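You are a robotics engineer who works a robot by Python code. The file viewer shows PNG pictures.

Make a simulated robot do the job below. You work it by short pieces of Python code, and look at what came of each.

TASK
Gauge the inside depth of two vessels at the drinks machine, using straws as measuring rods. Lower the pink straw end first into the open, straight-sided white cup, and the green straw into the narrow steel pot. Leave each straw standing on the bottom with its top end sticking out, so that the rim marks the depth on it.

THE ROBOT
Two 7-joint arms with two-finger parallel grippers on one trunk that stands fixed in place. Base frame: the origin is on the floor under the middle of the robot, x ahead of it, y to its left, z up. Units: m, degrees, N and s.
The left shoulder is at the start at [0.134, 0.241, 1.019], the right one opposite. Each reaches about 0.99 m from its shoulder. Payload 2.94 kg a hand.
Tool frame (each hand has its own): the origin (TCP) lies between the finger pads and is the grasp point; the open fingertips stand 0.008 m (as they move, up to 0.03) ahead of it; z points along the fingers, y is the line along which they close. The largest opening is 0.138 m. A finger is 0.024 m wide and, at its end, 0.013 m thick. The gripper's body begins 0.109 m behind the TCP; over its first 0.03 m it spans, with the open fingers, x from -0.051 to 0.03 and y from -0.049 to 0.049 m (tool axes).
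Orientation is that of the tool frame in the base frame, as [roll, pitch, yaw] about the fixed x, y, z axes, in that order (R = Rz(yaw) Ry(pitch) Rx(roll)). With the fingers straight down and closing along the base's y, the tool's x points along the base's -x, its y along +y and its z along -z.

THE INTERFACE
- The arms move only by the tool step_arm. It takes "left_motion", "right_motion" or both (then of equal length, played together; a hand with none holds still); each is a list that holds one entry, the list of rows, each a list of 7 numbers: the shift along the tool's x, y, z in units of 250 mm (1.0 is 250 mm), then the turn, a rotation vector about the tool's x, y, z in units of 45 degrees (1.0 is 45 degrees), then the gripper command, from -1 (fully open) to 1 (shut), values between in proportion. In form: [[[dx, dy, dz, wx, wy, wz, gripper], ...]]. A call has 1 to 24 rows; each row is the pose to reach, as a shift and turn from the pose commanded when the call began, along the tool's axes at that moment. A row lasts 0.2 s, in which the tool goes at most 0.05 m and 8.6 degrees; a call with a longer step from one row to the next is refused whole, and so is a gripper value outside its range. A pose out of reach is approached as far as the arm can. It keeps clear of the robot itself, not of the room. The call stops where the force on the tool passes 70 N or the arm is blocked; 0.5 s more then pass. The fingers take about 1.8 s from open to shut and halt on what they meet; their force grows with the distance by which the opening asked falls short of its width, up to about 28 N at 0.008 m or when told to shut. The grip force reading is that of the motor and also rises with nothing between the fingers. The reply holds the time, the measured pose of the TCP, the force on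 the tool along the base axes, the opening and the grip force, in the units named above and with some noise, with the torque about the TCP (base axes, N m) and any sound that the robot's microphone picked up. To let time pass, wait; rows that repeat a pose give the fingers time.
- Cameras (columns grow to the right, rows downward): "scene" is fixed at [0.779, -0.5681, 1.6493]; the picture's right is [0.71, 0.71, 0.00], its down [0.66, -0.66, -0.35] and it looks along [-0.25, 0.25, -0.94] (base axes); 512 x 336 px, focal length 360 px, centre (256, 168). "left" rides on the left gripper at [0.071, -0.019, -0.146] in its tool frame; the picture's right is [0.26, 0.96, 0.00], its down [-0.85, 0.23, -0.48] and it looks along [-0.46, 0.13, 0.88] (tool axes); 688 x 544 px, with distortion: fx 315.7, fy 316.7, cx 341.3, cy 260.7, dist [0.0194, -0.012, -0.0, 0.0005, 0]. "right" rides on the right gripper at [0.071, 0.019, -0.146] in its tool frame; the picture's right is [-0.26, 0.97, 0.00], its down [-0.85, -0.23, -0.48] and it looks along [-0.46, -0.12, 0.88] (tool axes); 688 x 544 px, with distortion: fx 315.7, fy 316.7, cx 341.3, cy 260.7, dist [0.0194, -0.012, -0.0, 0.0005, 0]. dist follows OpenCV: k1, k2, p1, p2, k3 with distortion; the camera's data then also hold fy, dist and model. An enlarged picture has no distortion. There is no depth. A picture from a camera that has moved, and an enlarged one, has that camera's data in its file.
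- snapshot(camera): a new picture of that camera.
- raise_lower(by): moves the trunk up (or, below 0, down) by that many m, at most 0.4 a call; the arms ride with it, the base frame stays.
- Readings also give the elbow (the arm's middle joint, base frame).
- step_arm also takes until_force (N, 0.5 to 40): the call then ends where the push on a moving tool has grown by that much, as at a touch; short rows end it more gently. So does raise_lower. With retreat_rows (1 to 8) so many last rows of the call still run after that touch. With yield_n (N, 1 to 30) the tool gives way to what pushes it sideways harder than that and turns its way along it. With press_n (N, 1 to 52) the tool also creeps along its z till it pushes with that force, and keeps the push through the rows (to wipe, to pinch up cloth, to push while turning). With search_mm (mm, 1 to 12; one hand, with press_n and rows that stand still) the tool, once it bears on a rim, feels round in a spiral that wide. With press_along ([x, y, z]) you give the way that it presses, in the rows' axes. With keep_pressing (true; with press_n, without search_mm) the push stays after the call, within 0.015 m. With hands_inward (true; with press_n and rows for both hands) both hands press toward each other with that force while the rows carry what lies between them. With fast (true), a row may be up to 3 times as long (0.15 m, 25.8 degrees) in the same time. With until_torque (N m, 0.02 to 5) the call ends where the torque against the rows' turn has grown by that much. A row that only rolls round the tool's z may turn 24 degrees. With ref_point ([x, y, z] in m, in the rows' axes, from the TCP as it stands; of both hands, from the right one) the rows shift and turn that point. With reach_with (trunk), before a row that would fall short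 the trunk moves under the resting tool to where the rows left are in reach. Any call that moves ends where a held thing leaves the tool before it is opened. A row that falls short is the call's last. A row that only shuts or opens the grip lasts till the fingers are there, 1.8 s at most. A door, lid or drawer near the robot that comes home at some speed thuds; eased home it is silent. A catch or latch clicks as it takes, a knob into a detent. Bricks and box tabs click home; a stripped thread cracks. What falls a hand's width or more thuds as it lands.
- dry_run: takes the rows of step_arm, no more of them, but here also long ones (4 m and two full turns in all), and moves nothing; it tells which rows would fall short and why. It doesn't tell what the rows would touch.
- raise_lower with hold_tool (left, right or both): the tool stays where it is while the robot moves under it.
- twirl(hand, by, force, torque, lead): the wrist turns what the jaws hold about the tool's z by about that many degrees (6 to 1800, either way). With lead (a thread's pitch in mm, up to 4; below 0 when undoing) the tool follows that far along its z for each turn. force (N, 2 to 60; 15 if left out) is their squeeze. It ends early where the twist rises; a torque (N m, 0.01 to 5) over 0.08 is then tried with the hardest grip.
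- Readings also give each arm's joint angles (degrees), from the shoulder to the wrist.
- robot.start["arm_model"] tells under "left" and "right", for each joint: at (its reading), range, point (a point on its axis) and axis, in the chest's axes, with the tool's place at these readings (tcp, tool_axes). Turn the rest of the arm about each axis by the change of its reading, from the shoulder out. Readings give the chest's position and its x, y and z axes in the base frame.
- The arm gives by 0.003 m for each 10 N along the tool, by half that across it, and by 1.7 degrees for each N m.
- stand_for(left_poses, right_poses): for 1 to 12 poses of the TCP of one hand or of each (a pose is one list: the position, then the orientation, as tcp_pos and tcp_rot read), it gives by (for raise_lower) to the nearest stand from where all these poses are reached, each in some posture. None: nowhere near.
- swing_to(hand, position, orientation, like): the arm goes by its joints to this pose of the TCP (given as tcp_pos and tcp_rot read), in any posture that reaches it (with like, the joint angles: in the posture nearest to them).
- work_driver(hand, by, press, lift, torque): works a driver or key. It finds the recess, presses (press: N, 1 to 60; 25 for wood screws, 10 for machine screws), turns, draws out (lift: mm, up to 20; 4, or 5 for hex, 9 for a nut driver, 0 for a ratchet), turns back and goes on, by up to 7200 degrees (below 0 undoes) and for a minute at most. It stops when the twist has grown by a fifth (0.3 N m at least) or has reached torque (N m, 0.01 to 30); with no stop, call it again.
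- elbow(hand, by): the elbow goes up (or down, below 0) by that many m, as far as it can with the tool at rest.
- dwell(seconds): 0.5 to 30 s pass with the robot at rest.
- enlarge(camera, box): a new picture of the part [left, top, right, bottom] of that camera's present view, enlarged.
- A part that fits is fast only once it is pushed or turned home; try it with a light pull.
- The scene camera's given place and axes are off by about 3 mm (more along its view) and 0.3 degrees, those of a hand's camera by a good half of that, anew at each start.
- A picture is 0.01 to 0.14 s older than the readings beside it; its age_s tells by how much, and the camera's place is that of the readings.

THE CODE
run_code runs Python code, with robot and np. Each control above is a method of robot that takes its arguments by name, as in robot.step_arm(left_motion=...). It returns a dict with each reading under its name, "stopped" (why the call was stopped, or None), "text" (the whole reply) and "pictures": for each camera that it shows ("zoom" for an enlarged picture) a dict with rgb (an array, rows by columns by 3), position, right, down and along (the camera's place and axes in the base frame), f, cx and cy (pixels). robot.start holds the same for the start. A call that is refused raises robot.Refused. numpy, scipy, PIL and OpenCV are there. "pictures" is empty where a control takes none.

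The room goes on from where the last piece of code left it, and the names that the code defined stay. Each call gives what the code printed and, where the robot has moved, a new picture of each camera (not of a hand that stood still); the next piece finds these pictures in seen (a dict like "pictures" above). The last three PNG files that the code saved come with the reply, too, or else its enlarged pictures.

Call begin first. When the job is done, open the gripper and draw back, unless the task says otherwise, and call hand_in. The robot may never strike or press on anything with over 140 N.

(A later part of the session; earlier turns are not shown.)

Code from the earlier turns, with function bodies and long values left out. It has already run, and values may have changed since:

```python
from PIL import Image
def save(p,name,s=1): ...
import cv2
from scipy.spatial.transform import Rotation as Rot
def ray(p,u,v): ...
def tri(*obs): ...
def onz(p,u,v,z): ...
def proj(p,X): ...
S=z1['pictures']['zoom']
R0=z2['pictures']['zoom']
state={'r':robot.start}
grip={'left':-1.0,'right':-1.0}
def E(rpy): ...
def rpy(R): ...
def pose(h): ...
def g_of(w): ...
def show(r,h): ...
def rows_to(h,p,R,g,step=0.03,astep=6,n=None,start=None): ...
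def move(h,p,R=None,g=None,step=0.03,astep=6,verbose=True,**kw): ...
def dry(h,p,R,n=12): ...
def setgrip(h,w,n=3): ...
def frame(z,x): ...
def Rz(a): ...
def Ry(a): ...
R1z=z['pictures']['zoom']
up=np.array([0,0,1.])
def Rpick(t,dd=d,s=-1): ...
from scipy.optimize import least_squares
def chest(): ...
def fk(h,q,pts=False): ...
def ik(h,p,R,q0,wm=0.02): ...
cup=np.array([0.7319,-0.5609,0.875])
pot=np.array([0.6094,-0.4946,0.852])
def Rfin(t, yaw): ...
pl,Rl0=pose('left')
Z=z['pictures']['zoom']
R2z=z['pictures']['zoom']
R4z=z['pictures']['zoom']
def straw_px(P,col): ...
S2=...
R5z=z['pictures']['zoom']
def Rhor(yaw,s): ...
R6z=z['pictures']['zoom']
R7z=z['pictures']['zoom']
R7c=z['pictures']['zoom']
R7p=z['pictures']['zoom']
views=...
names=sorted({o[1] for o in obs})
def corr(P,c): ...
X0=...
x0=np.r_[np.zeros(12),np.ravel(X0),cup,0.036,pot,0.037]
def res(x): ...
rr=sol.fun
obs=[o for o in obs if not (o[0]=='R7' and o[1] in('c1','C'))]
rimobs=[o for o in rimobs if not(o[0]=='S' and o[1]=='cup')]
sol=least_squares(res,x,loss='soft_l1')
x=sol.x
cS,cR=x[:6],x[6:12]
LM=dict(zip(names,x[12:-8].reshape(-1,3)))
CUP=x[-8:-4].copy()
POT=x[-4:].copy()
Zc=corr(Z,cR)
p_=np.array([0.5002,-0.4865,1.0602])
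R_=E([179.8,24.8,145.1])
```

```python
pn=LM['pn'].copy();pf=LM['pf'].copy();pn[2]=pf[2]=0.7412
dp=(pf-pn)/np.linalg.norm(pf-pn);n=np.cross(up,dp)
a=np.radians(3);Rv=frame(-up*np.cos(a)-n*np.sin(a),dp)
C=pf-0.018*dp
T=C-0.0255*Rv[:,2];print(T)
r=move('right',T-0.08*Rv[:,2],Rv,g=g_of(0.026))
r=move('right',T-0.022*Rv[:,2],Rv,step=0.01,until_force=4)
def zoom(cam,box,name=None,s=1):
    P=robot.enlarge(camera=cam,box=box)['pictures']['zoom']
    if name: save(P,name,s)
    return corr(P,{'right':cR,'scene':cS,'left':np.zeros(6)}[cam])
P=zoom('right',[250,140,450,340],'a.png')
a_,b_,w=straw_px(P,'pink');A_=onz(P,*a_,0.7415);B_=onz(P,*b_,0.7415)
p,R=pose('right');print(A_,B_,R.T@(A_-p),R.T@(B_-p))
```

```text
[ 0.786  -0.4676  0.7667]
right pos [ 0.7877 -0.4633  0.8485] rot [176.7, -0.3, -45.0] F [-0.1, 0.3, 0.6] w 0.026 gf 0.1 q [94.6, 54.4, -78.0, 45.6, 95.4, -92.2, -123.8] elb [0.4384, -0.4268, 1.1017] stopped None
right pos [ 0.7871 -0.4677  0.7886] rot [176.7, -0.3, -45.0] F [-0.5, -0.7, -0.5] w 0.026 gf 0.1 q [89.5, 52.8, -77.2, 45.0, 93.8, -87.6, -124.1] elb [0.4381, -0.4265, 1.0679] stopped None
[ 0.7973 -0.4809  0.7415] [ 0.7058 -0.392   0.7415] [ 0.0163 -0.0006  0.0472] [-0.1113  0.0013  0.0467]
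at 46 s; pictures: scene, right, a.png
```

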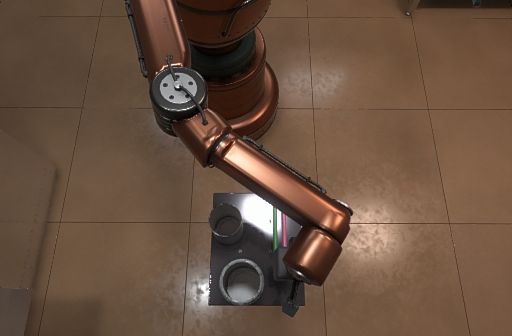

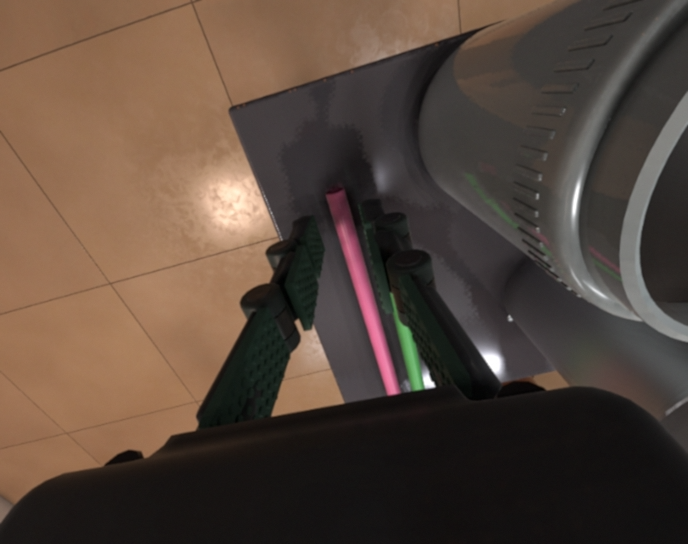

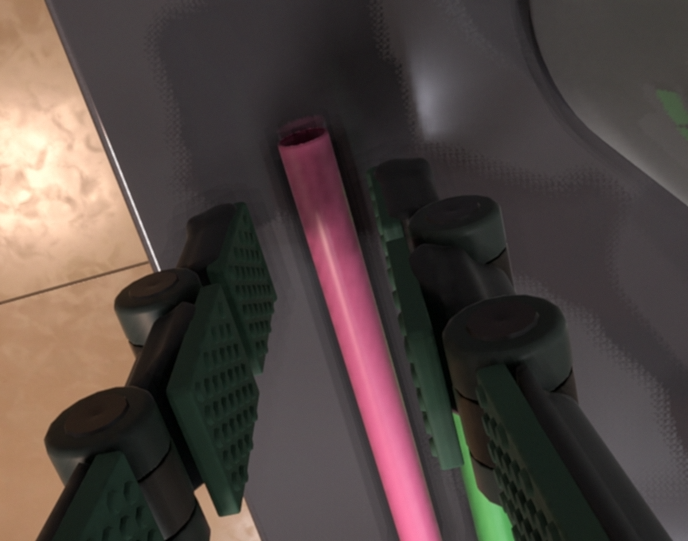

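```python
r=move('right',T+0.012*Rv[:,2],Rv,step=0.002,until_force=2.5)
print(r['right_torque'])
P=zoom('right',[250,140,450,340],'a.png')
```

```text
right pos [ 0.7868 -0.468   0.7637] rot [177.2, 0.4, -44.5] F [-1.3, -0.4, 1.8] w 0.026 gf 0.1 q [88.1, 52.0, -78.5, 44.0, 95.3, -85.2, -125.3] elb [0.4408, -0.4254, 1.0566] stopped stopped in row 15 (right hand): the force on the tool changed by as much as was asked; the commanded pose now lies on the row's line, as far along as the tool got
[0.04, -0.01, -0.02]
at 49 s; pictures: scene, right, a.png
```

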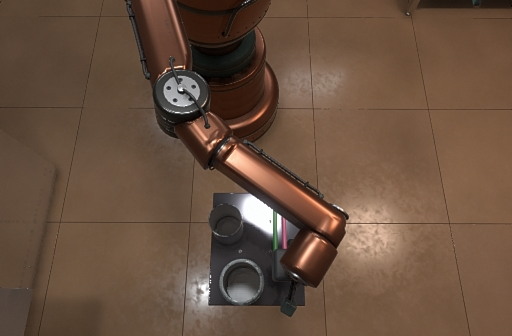

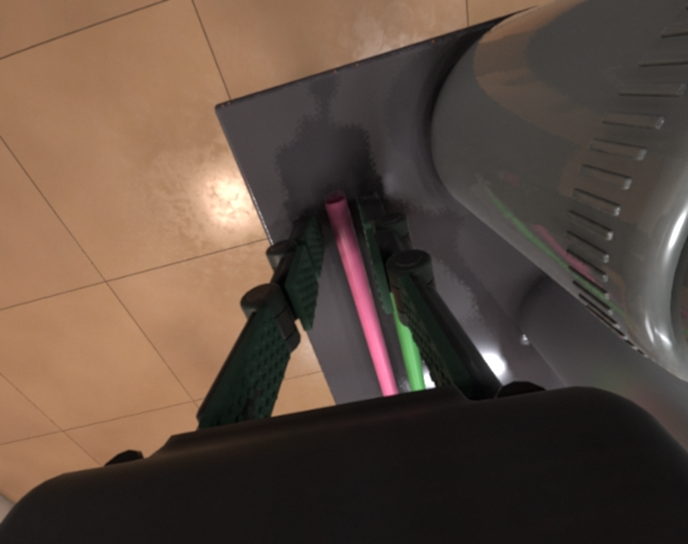

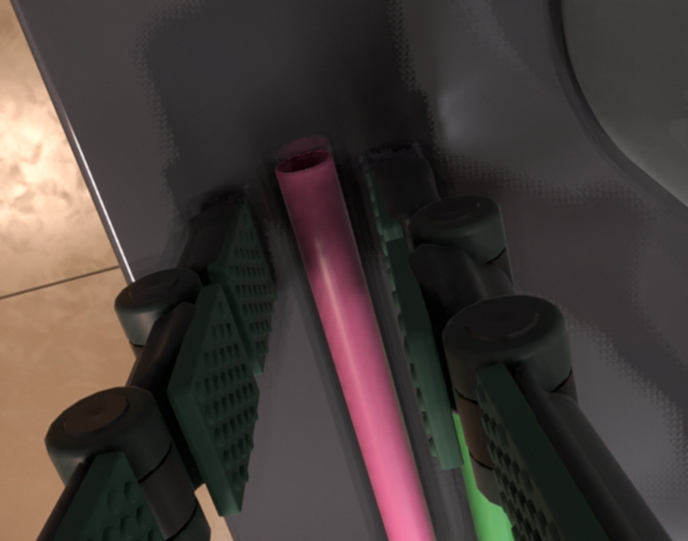

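```python
r=robot.step_arm(right_motion=[[[0,0,-0.0013/0.25,0,0,0,grip['right']]]*2]);state['r']=r;show(r,'right')
r=setgrip('right',0.009,n=5)
P=zoom('right',[250,140,450,340],'a.png')
```

```text
right pos [ 0.7861 -0.4667  0.7642] rot [177.2, 0.4, -44.5] F [0.5, -0.9, 0.2] w 0.026 gf 0.0 q [88.1, 52.2, -78.5, 44.5, 95.2, -85.2, -125.0] elb [0.438, -0.4288, 1.0622] stopped None
right pos [ 0.7864 -0.4671  0.764 ] rot [177.0, 0.4, -44.4] F [0.0, 0.9, -0.5] w 0.0123 gf 8.7 q [88.2, 52.1, -78.5, 44.1, 95.2, -85.3, -125.2] elb [0.4402, -0.4226, 1.0583] stopped None
at 52 s; pictures: scene, right, a.png
```

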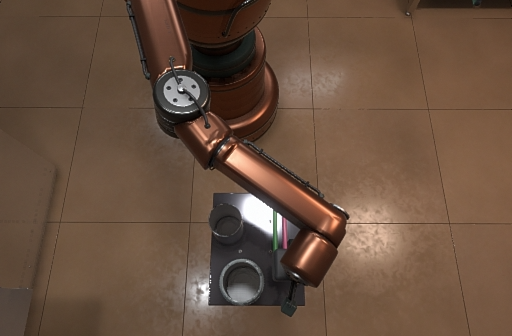

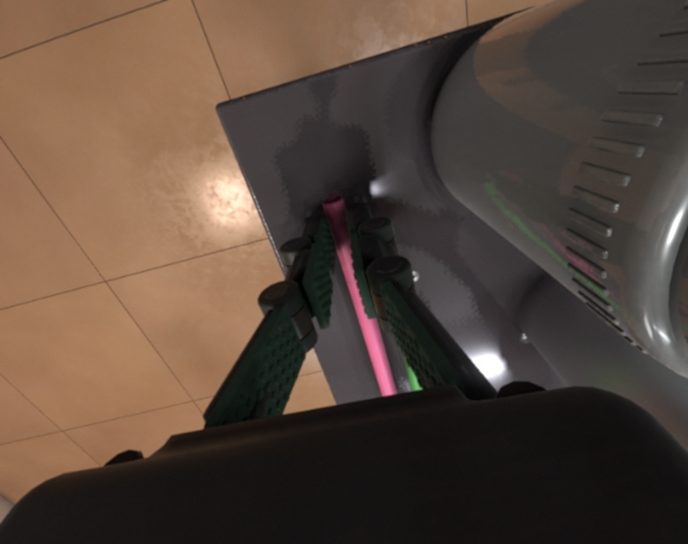

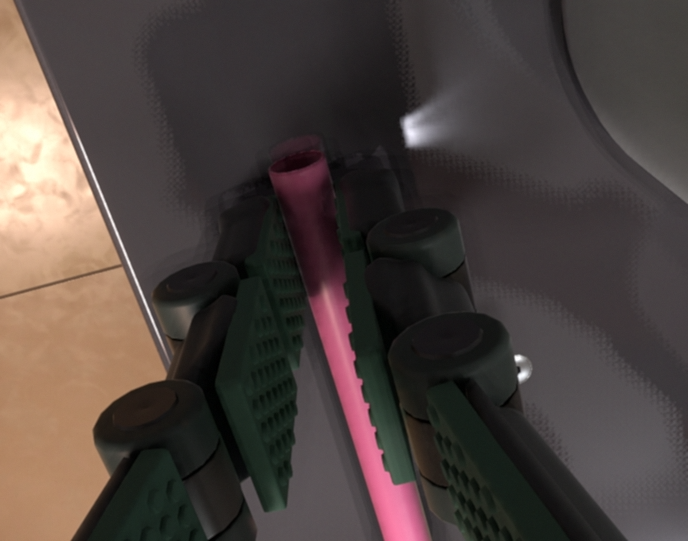

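```python
pg,Rg=pose('right');Pg=P
top_t=Rg.T@(pf-pg);bot_t=Rg.T@(pn-pg);top_t[1]=0;print(top_t,bot_t)
r=move('right',pg-0.025*Rg[:,2],Rg,step=0.005)
P=zoom('right',[250,140,450,420],'a.png')
PL=zoom('left',[150,220,290,370],'b.png')
p,R=pose('right')
print(proj(PL,np.array([p+R@top_t,p+R@bot_t])),straw_px(PL,'pink'))
```

```text
[0.0182 0.     0.0228] [-0.1922 -0.0009  0.0241]
right pos [ 0.7864 -0.4667  0.7887] rot [177.0, 0.4, -44.4] F [-1.5, 0.0, 0.5] w 0.0123 gf 9.5 q [89.8, 53.1, -77.8, 45.1, 95.0, -87.5, -124.8] elb [0.4408, -0.4258, 1.0729] stopped None
[[335.6913 461.3069]
 [230.2754 254.6712]] (array([225.0034, 242.9983]), array([324.3389, 440.3191]), np.float64(19.935347406208432))
at 54 s; pictures: scene, right, a.png, b.png
```

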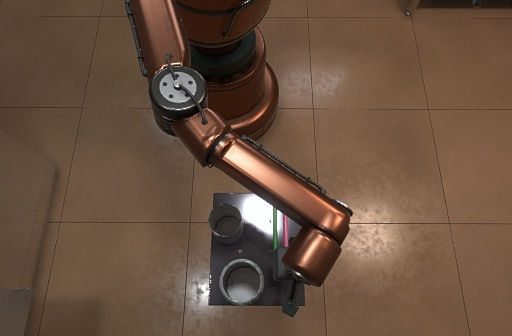

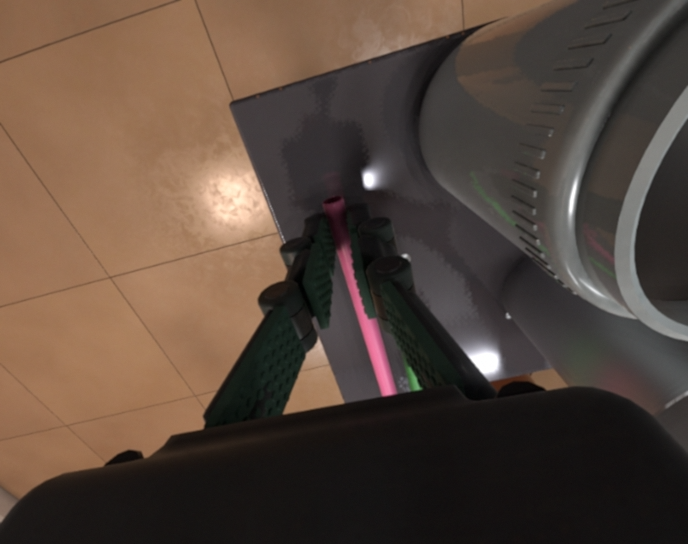

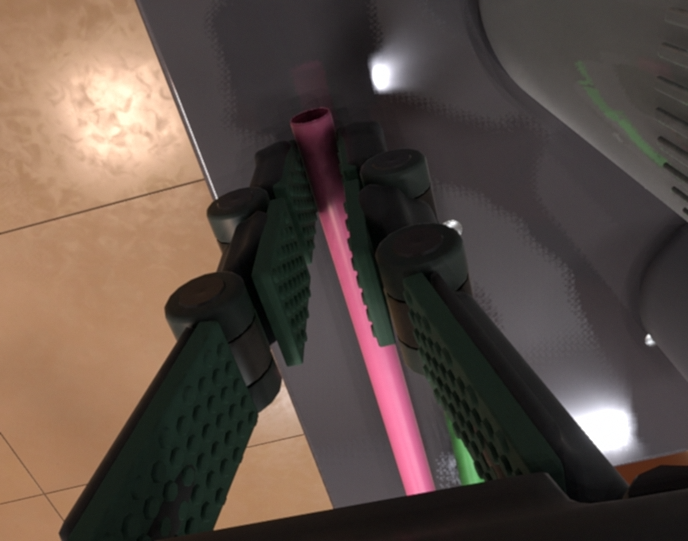

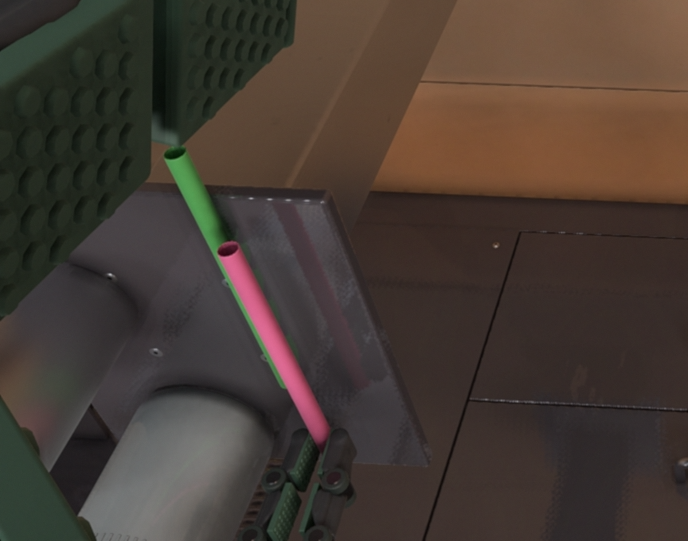

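```python
r=move('right',pg-0.16*Rg[:,2],Rg,step=0.02)
r=move('right',[0.74,-0.42,1.0],Rv,step=0.02)
Rh=Rhor(-30,1)
dry('right',[0.70,-0.46,1.11],Rh,n=16)
```

```text
right pos [ 0.7935 -0.4618  0.9221] rot [177.0, 0.4, -44.4] F [0.4, 0.6, -0.4] w 0.0123 gf 8.5 q [102.4, 50.1, -80.0, 33.2, 97.0, -98.7, -130.6] elb [0.4514, -0.3894, 1.1359] stopped None
right pos [ 0.739  -0.4217  1.0006] rot [176.9, -0.3, -45.2] F [-0.7, 0.3, -0.4] w 0.0123 gf 8.9 q [106.3, 64.7, -76.3, 64.3, 100.5, -104.4, -111.0] elb [0.3984, -0.4586, 1.1797] stopped None
every row is in reach
at 58 s; pictures: scene, right
```

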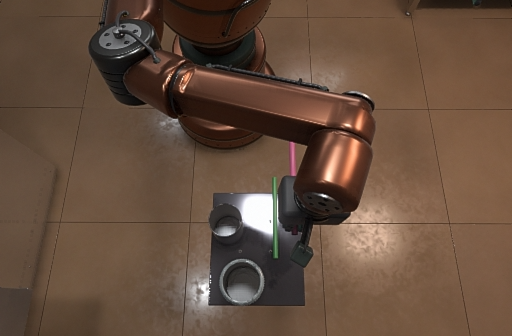

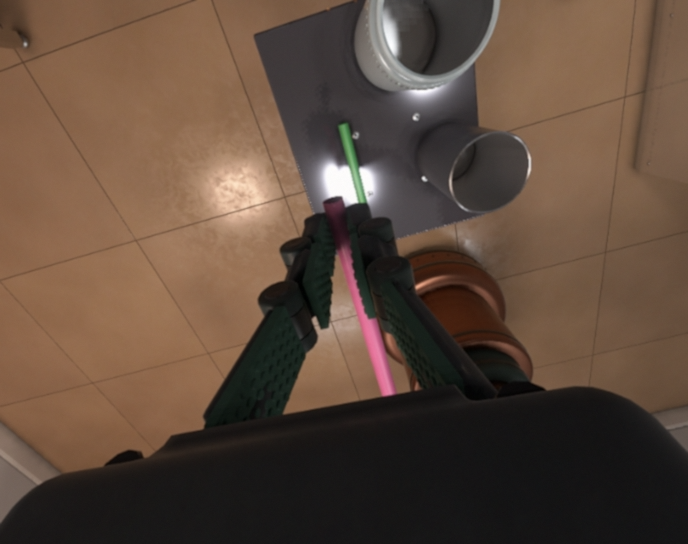

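```python
r=move('right',[0.70,-0.46,1.11],Rh,astep=5)
Rl2=Rz(-100)@Ry(-22)@Rl0
pl2=np.array([0.76,-0.03,1.0])
cam=pl2+Rl2@np.array([0.071,-0.019,-0.146]);print(cam,Rl2@np.array([-0.46,0.13,0.88]),(CUP[:3]-cam)/np.linalg.norm(CUP[:3]-cam))
print(ik('left',pl2,Rl2,np.array(state['r']['left_joint angles'])))
dry('left',pl2,Rl2)
```

```text
right pos [ 0.7009 -0.4601  1.1115] rot [-109.6, -89.5, -100.4] F [1.1, 0.6, -0.1] w 0.0123 gf 8.7 q [88.1, 95.5, -85.3, 128.6, 1.5, -81.9, -71.7] elb [0.2364, -0.5889, 1.1519] stopped None
[0.7621 0.0918 1.109 ] [-0.0023 -0.7661 -0.645 ] [-0.0374 -0.9429 -0.3311]
(array([111.545 ,  29.8317, -67.478 ,  51.3014, 113.0456, -90.7803, -50.7227]), np.float64(5.3003886940968734e-06), np.float64(0.004322443934334321), np.float64(24.219684974151306), array([0.4763, 0.2472, 1.1685]))
every row is in reach
at 62 s; pictures: scene, right
```

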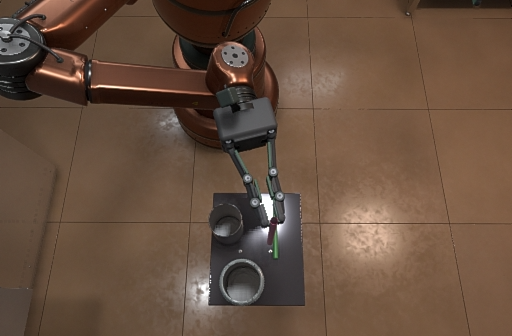

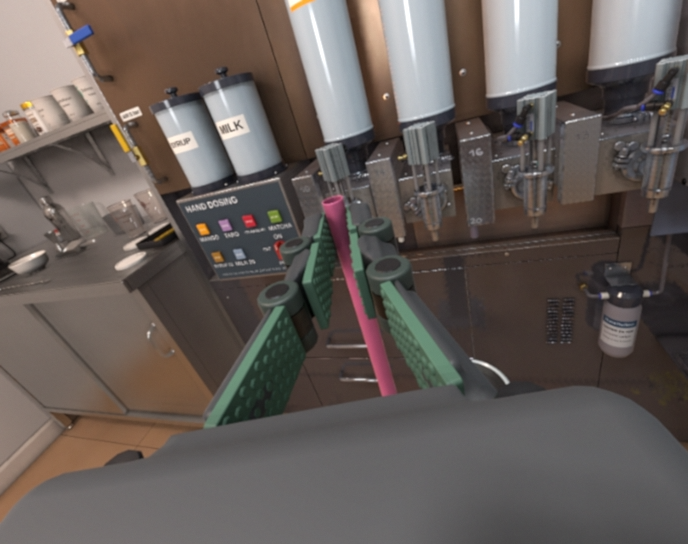

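```python
Rl2=Rz(-102)@Ry(-42)@Rl0
pl2=np.array([0.78,-0.10,0.98])
cam=pl2+Rl2@np.array([0.071,-0.019,-0.146]);print(cam,Rl2@np.array([-0.46,0.13,0.88]),(CUP[:3]-cam)/np.linalg.norm(CUP[:3]-cam))
rr_=dry('left',pl2,Rl2)
hv=np.array([np.cos(np.radians(-30)),np.sin(np.radians(-30)),0])
foot=np.r_[CUP[:2]+0.012*hv[:2],0.905]
bot_t[1]=0
r=move('right',foot-Rh@bot_t+[0,0,0.005],Rh,step=0.015)
if 'every row' in rr_['text']: r=move('left',pl2,Rl2)
```

```text
[0.7925 0.051  1.0413] [-0.0654 -0.9368 -0.3479] [-0.0886 -0.9631 -0.2542]
every row is in reach
right pos [ 0.7247 -0.5544  1.1037] rot [48.7, -89.7, 101.2] F [0.0, -0.5, 0.0] w 0.0123 gf 9.1 q [84.5, 101.4, -87.3, 117.0, -3.3, -64.7, -67.4] elb [0.1979, -0.5992, 1.1596] stopped None
left pos [ 0.7812 -0.1005  0.9767] rot [-179.7, 41.9, 78.4] F [0.0, -0.2, -0.9] w 0.1379 gf 0.1 q [103.2, 16.3, -37.3, 32.2, 98.5, -92.1, -62.0] elb [0.4839, 0.1839, 1.1036] stopped None
at 67 s; pictures: scene, right, left
```

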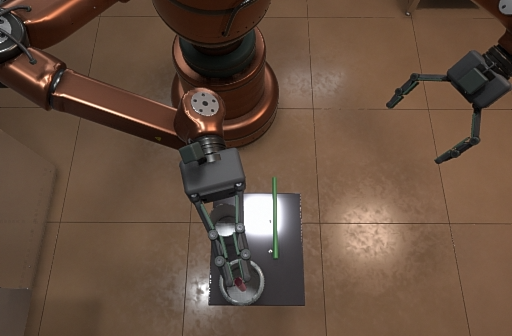

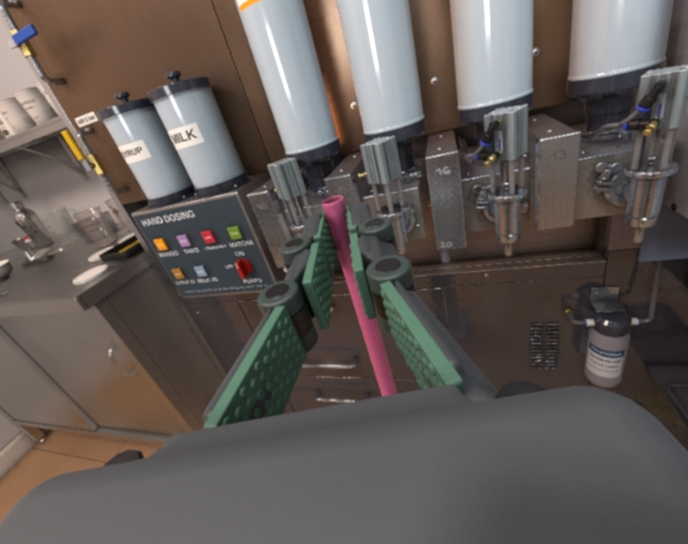

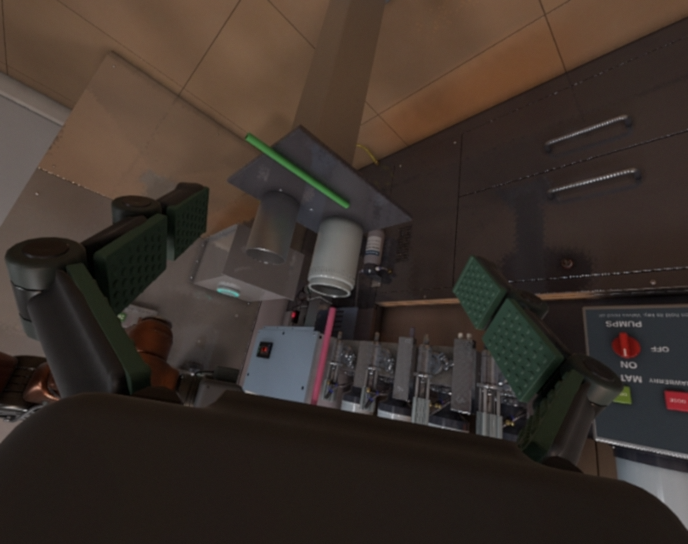

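```python
def overlay(P,name,flip=False,s=1,straw=True,extra=()):
    im=cv2.resize(P['rgb'],None,fx=s,fy=s,interpolation=cv2.INTER_CUBIC) if s!=1 else P['rgb'].copy()
    th=np.linspace(0,2*np.pi,24,endpoint=False)
    pts=[np.stack([V[0]+V[3]*np.cos(th),V[1]+V[3]*np.sin(th),0*th+V[2]],1) for V in (CUP,POT)]
    if straw:
        p,R=pose('right');pts.append(np.array([p+R@(bot_t+(top_t-bot_t)*f) for f in np.linspace(0,1,8)]))
    if len(extra): pts.append(np.array(extra))
    for u,v in proj(P,np.vstack(pts)):
        if abs(u)<3000 and abs(v)<3000: cv2.circle(im,(int(round((u+.5)*s-.5)),int(round((v+.5)*s-.5))),1,(255,255,0),-1)
    Image.fromarray(im[::-1,::-1] if flip else im).save(name)
PL=zoom('left',[230,200,410,400]);overlay(PL,'a.png',flip=True,s=1.5)
PS=zoom('scene',[200,245,280,315]);overlay(PS,'b.png',s=1.5)
```

```text
at 67 s; pictures: a.png, b.png
```

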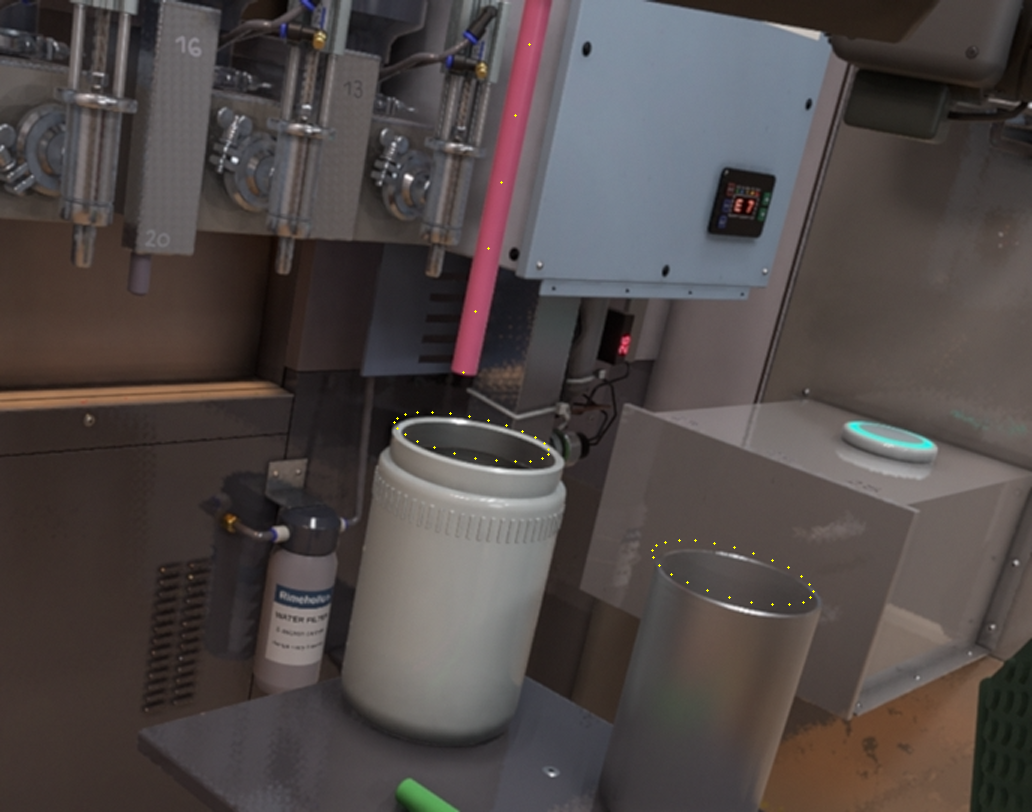

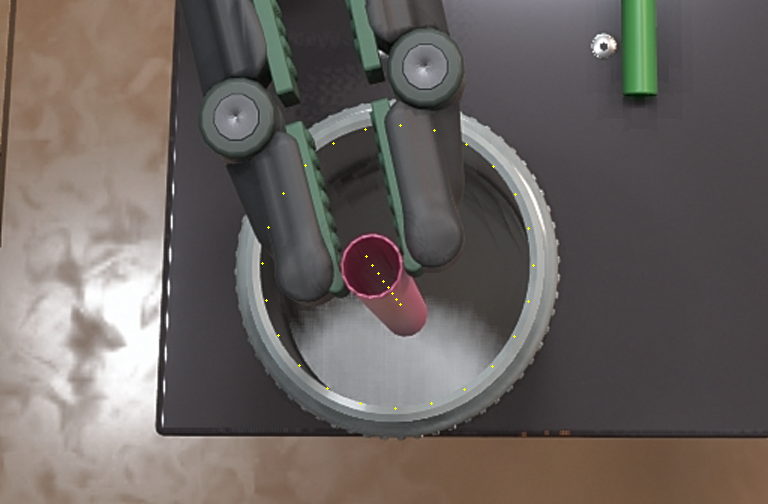

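```python
top_t=np.array([0.0182,0,0.025]);bot_t=np.array([-0.1922,0,0.0275])
def R_for(h,lean):
    # tool orientation that puts the straw (bot->top) at 'lean' degrees toward h, pads' plane holding h
    s_t=(top_t-bot_t)/np.linalg.norm(top_t-bot_t);y_t=np.array([0,1.,0]);y_t-=s_t*(y_t@s_t);y_t/=np.linalg.norm(y_t)
    a=np.radians(lean);s_w=up*np.cos(a)+h*np.sin(a)
    best=None
    for sg in (1,-1):
        y_w=sg*np.cross(h,up)
        Rr=np.stack([s_w,y_w,np.cross(s_w,y_w)],1)@np.stack([s_t,y_t,np.cross(s_t,y_t)],1).T
        if Rr[:,2]@h>0: best=Rr
    return best
Rt=R_for(hv,5);print(Rt)
foot=np.r_[CUP[:2]+0.013*hv[:2],0.86]
r=move('right',foot-Rt@bot_t,Rt,step=0.01,until_force=3)
foot[2]=0.768
r=move('right',foot-Rt@bot_t,Rt,step=0.01,until_force=3)
PL=zoom('left',[230,200,410,400]);overlay(PL,'a.png',flip=True,s=1.5)
PS=zoom('scene',[200,245,280,315]);overlay(PS,'b.png',s=1.5)
```

```text
[[ 0.0857 -0.5     0.8618]
 [-0.0495 -0.866  -0.4975]
 [ 0.9951  0.     -0.099 ]]
right pos [ 0.7397 -0.5629  1.0553] rot [-177.8, -84.3, -32.1] F [-0.4, 0.2, 0.4] w 0.0123 gf 8.2 q [82.4, 99.0, -87.7, 114.2, 0.1, -62.1, -67.2] elb [0.2138, -0.5976, 1.1525] stopped None
right pos [ 0.741  -0.563   0.9623] rot [177.6, -84.3, -27.6] F [-0.7, 0.0, 0.2] w 0.0123 gf 8.7 q [75.9, 94.2, -92.5, 110.7, -10.2, -64.3, -56.8] elb [0.2349, -0.5914, 1.122] stopped None
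at 75 s; pictures: scene, right, a.png, b.png
```

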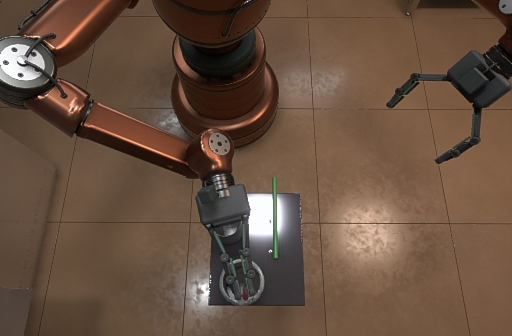

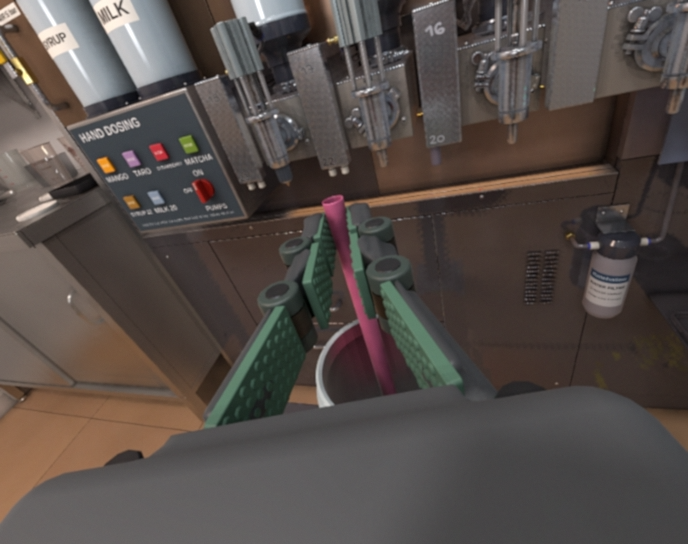

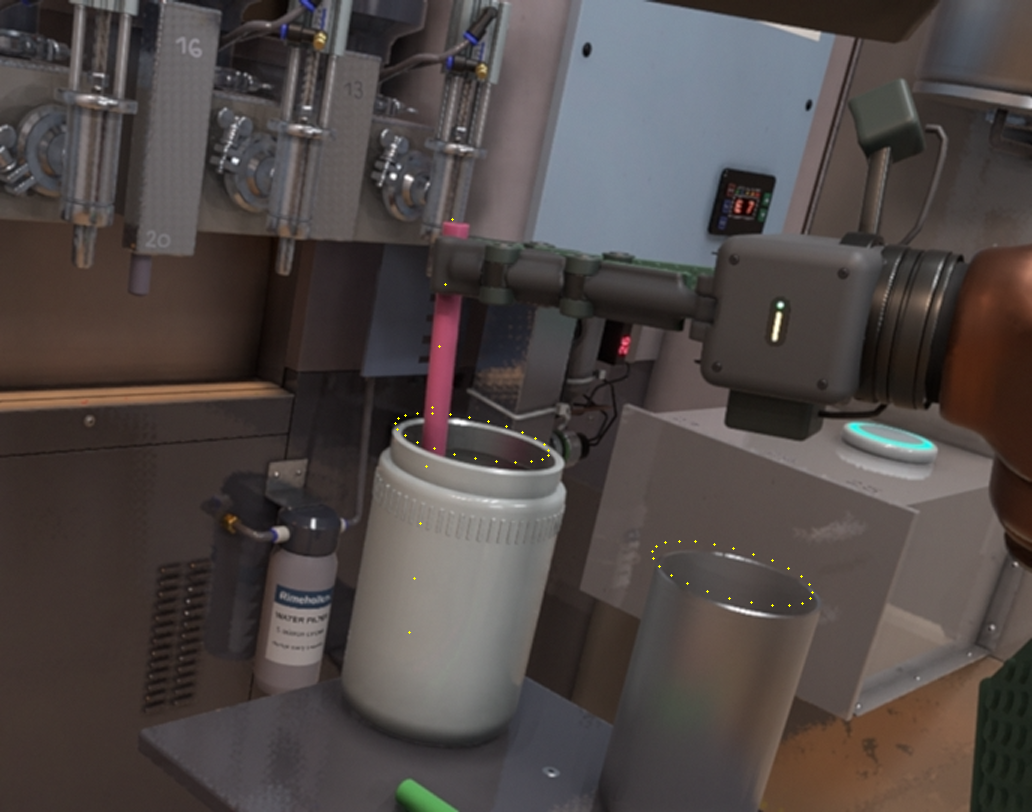

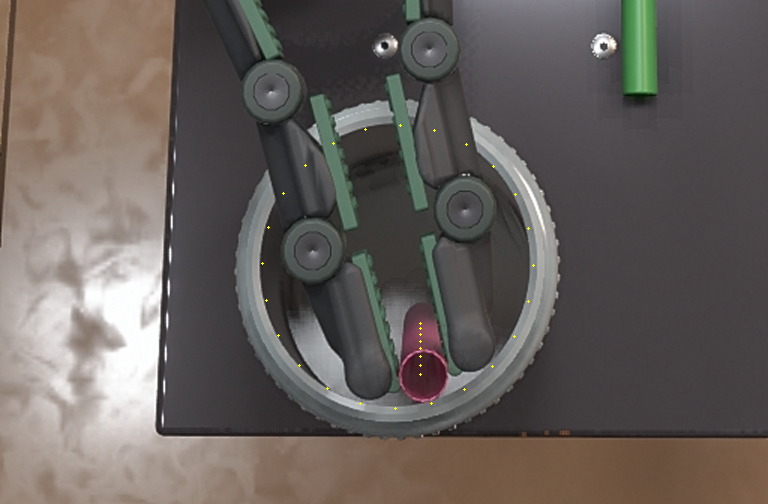

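```python
foot[2]=0.734
r=move('right',foot-Rt@bot_t,Rt,step=0.0015,until_force=1.8)
p,R=pose('right');print('foot',p+R@bot_t)
r=robot.dwell(seconds=0.6);state['r']=r;show(r,'right')
PL=zoom('left',[230,200,410,400]);overlay(PL,'a.png',flip=True,s=1.5)
PS=zoom('scene',[200,245,280,315]);overlay(PS,'b.png',s=1.5)
```

```text
right pos [ 0.7401 -0.5622  0.9352] rot [178.2, -84.4, -28.4] F [0.5, 0.4, -0.4] w 0.0123 gf 8.7 q [76.4, 92.4, -96.9, 109.1, -13.0, -65.2, -52.7] elb [0.2453, -0.5922, 1.1152] stopped stopped in row 21 (right hand): the force on the tool changed by as much as was asked; the commanded pose now lies on the row's line, as far along as the tool got
foot [ 0.7473 -0.5671  0.7412]
right pos [ 0.7401 -0.5622  0.9352] rot [178.4, -84.3, -28.4] F [0.8, 0.2, 0.2] w 0.0123 gf 9.4 q [76.5, 92.5, -96.9, 109.1, -13.0, -65.2, -52.7] elb [0.2453, -0.5922, 1.1152] stopped None
at 80 s; pictures: scene, right, a.png, b.png
```

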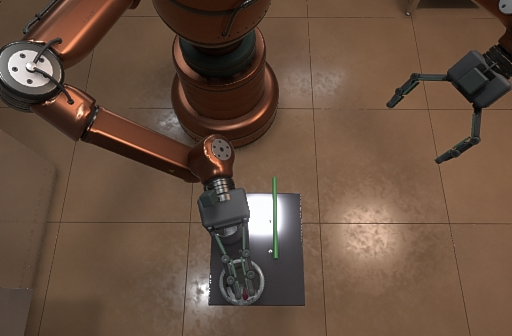

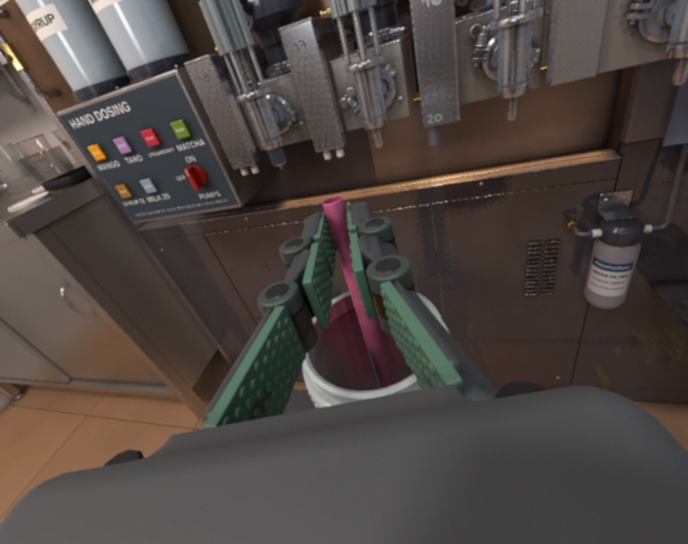

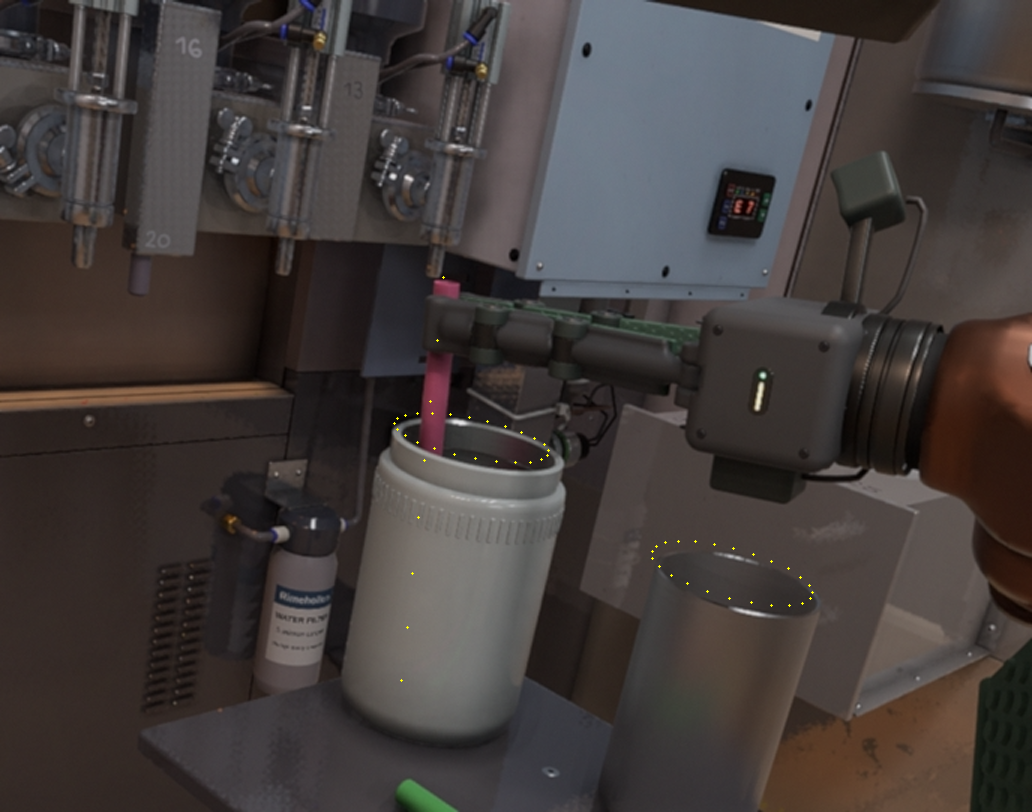

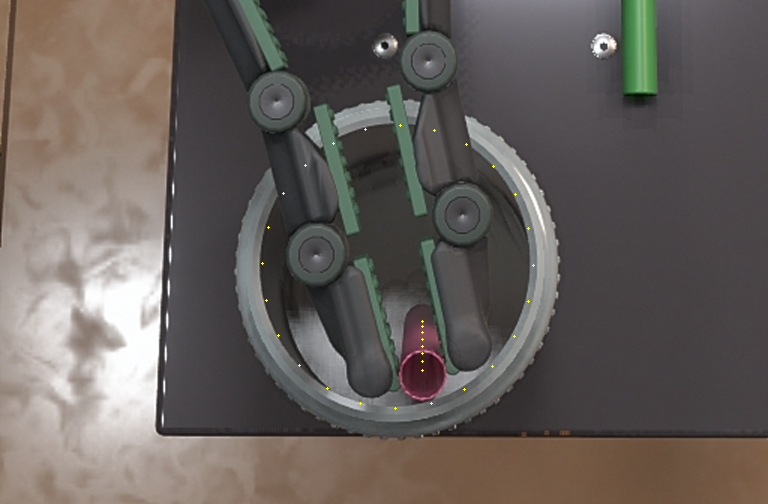

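```python
p,R=pose('right');ft=p+R@bot_t
Rt2=R_for(hv,7.5)
r=move('right',ft+[0,0,0.0003]-Rt2@bot_t,Rt2,step=0.002,astep=0.6,until_force=3)
PS=zoom('scene',[200,245,280,315]);overlay(PS,'a.png',s=1.5)
r=setgrip('right',0.017,n=4)
r=setgrip('right',0.032,n=4)
r=robot.dwell(seconds=1.5);state['r']=r
PL=zoom('left',[230,200,410,400]);overlay(PL,'b.png',flip=True,s=1.5)
PS=zoom('scene',[200,245,280,315]);overlay(PS,'c.png',s=1.5)
```

```text
right pos [ 0.7465 -0.568   0.9349] rot [-177.3, -82.0, -32.8] F [-0.2, 0.7, 0.1] w 0.0123 gf 8.8 q [77.3, 92.6, -96.4, 108.2, -9.8, -62.5, -54.2] elb [0.246, -0.5915, 1.117] stopped None
right pos [ 0.7464 -0.5679  0.9349] rot [-177.2, -81.9, -32.9] F [-0.6, 0.2, 0.6] w 0.0172 gf 0.0 q [77.4, 92.6, -96.4, 108.3, -9.7, -62.5, -54.2] elb [0.246, -0.5915, 1.117] stopped None
right pos [ 0.7464 -0.5679  0.935 ] rot [-177.1, -81.9, -33.1] F [0.5, 0.5, -0.7] w 0.0322 gf 0.1 q [77.4, 92.7, -96.3, 108.3, -9.6, -62.5, -54.3] elb [0.246, -0.5915, 1.117] stopped None
at 85 s; pictures: scene, right, a.png, b.png, c.png
```

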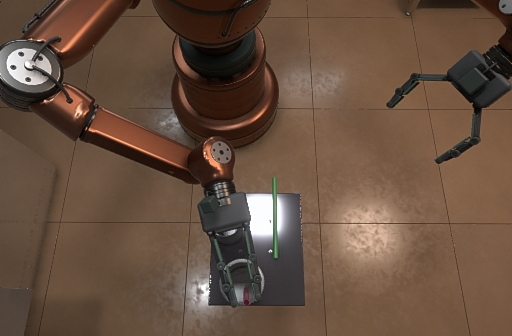

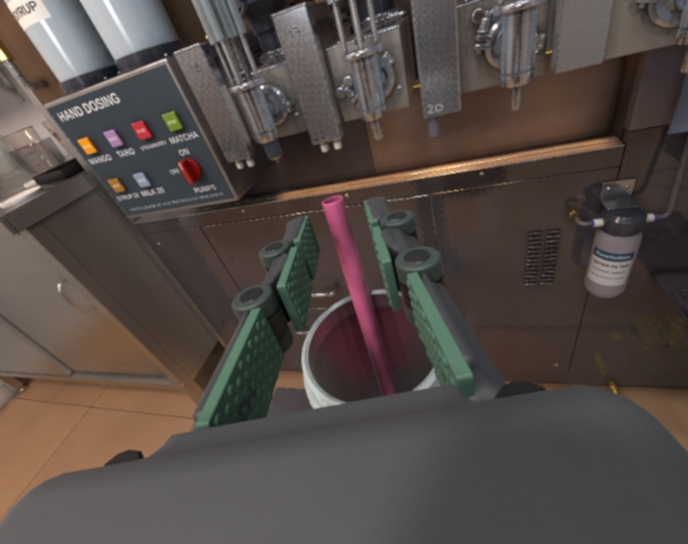

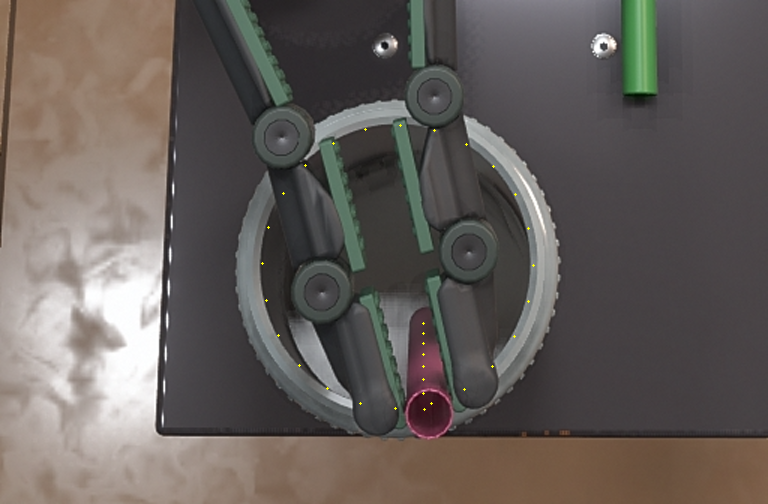

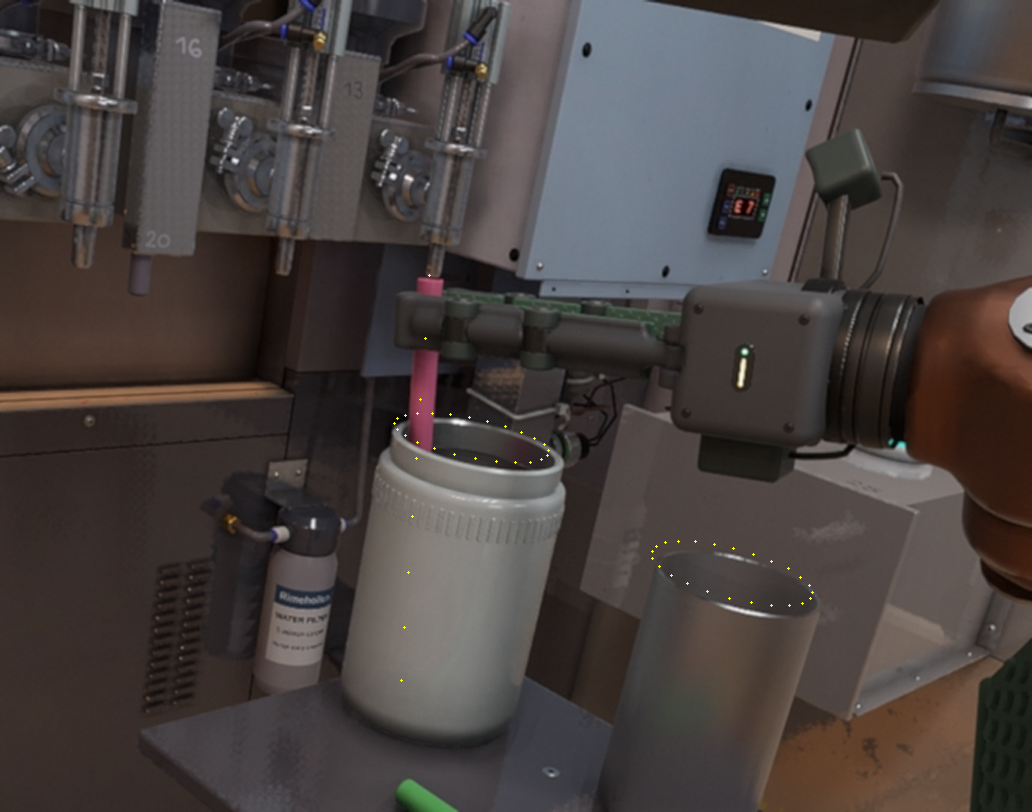

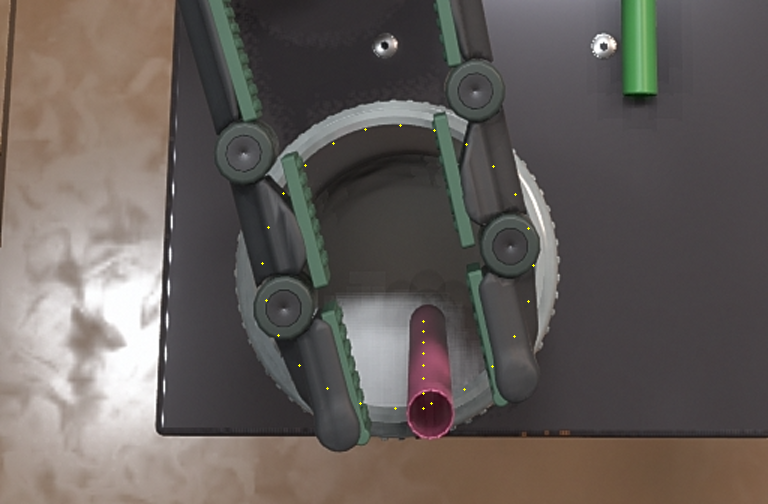

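```python
p,R=pose('right')
r=move('right',p-0.025*R[:,2]+[0,0,0.02],Rt2,step=0.008)
r=move('right',p-0.05*R[:,2]+[0,0,0.11],Rt2,step=0.02)
gn=LM['gn'].copy();gf=LM['gf'].copy();gn[2]=gf[2]=0.7412
dg=(gf-gn)/np.linalg.norm(gf-gn);print(dg)
Ru=Rpick(45,dg,s=1);Rp=Rpick(45,dg,s=-1)
dry('right',[0.64,-0.40,1.03],Ru)
PL=zoom('left',[230,200,410,400]);overlay(PL,'b.png',flip=True,s=1.5,straw=False)
```

```text
right pos [ 0.7248 -0.5566  0.9578] rot [179.6, -81.6, -29.2] F [0.8, 0.5, -0.1] w 0.0322 gf 0.1 q [78.4, 96.5, -95.4, 114.7, -7.9, -64.1, -57.4] elb [0.2248, -0.5968, 1.1315] stopped None
right pos [ 0.7047 -0.5415  1.0536] rot [178.2, -81.9, -28.3] F [-0.5, -0.1, 0.0] w 0.0322 gf 0.0 q [84.6, 102.8, -89.3, 122.9, 3.3, -66.0, -69.0] elb [0.1907, -0.5999, 1.1592] stopped None
[ 0.7078 -0.7064  0.    ]
every row is in reach
at 88 s; pictures: scene, right, b.png
```

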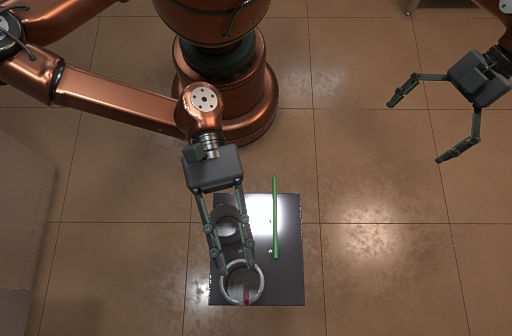

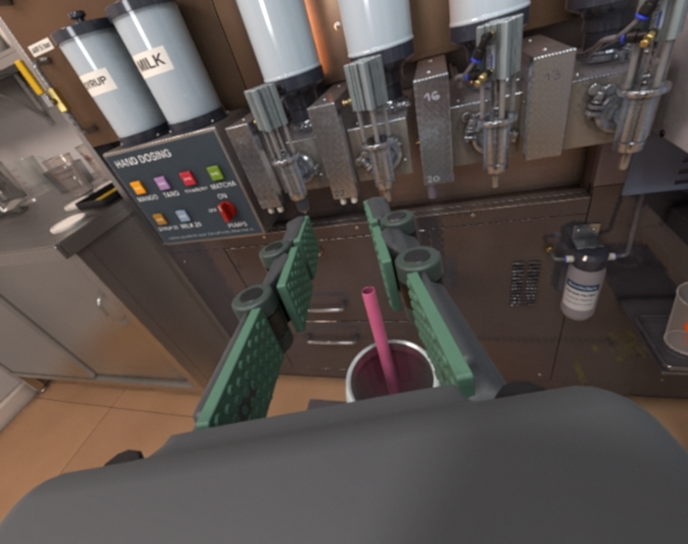

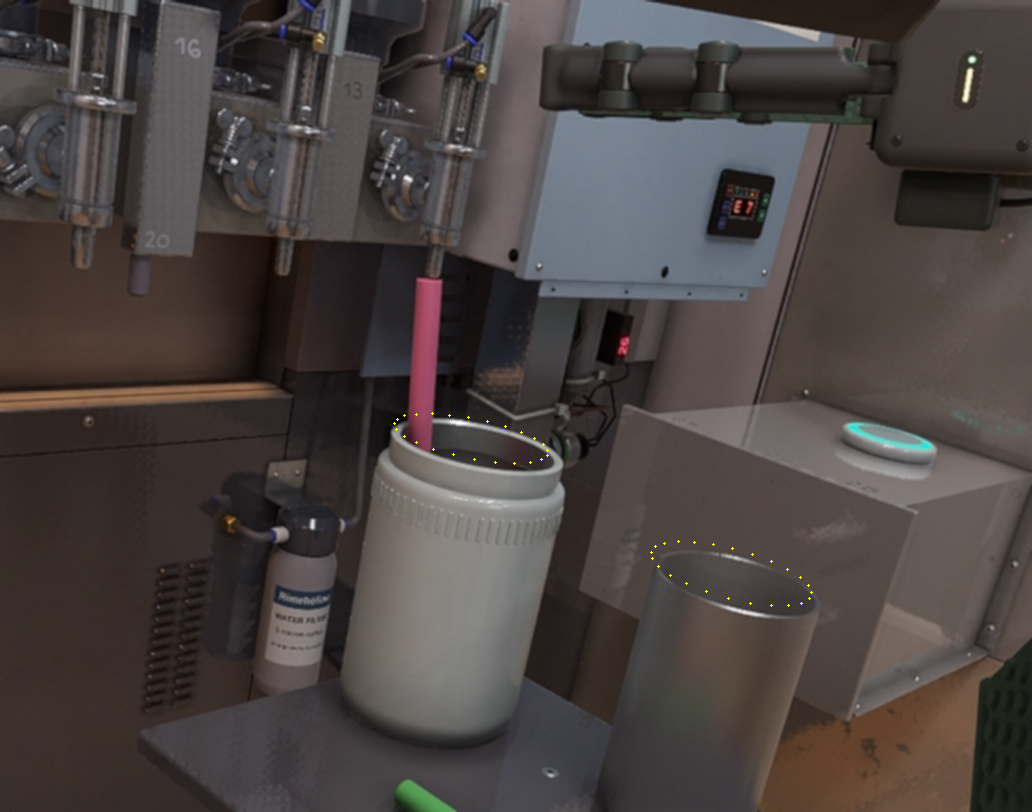

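```python
r=move('right',[0.64,-0.40,1.03],Ru)
r=move('left',[0.75,-0.04,0.97],Rl2)
r=robot.raise_lower(by=0.07,hold_tool='both');state['r']=r;show(r,'right');print(r['chest position'])
r=move('right',[0.63,-0.37,1.0],Ru@Rz(90),astep=8)
r=move('right',[0.61,-0.33,0.96],Rp,astep=8)
```

```text
right pos [ 0.6386 -0.4017  1.0287] rot [-179.9, -44.9, -44.8] F [0.6, 0.4, 1.2] w 0.0322 gf 0.2 q [105.7, 87.3, -80.3, 129.7, 65.7, -99.5, -72.7] elb [0.2884, -0.5531, 1.1887] stopped None
left pos [ 0.7492 -0.0404  0.9716] rot [179.9, 41.9, 78.2] F [-0.2, 0.4, -0.2] w 0.1379 gf 0.1 q [91.0, 29.2, -34.8, 62.0, 100.1, -92.8, -49.6] elb [0.4873, 0.2887, 1.0448] stopped None
right pos [ 0.6401 -0.4     1.0284] rot [180.0, -44.9, -44.8] F [-0.9, 0.0, -0.6] w 0.0322 gf 0.2 q [96.5, 82.8, -86.3, 127.7, 57.3, -93.6, -68.1] elb [0.2843, -0.5481, 1.239] stopped None
[0.0463, -0.0009, 1.1253]
right pos [ 0.6298 -0.3706  1.0005] rot [-135.0, 0.1, -135.1] F [0.4, 0.6, 0.4] w 0.0322 gf 0.0 q [85.0, 77.5, -76.4, 129.8, 52.9, -100.4, 25.4] elb [0.3077, -0.5417, 1.1956] stopped None
right pos [ 0.6106 -0.3307  0.9597] rot [179.8, 45.1, 134.8] F [-1.0, 0.0, -1.0] w 0.0322 gf 0.1 q [76.0, 70.0, -70.8, 132.7, 47.5, -108.4, 120.2] elb [0.3339, -0.5261, 1.1414] stopped None
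at 100 s; pictures: scene, right, left
```

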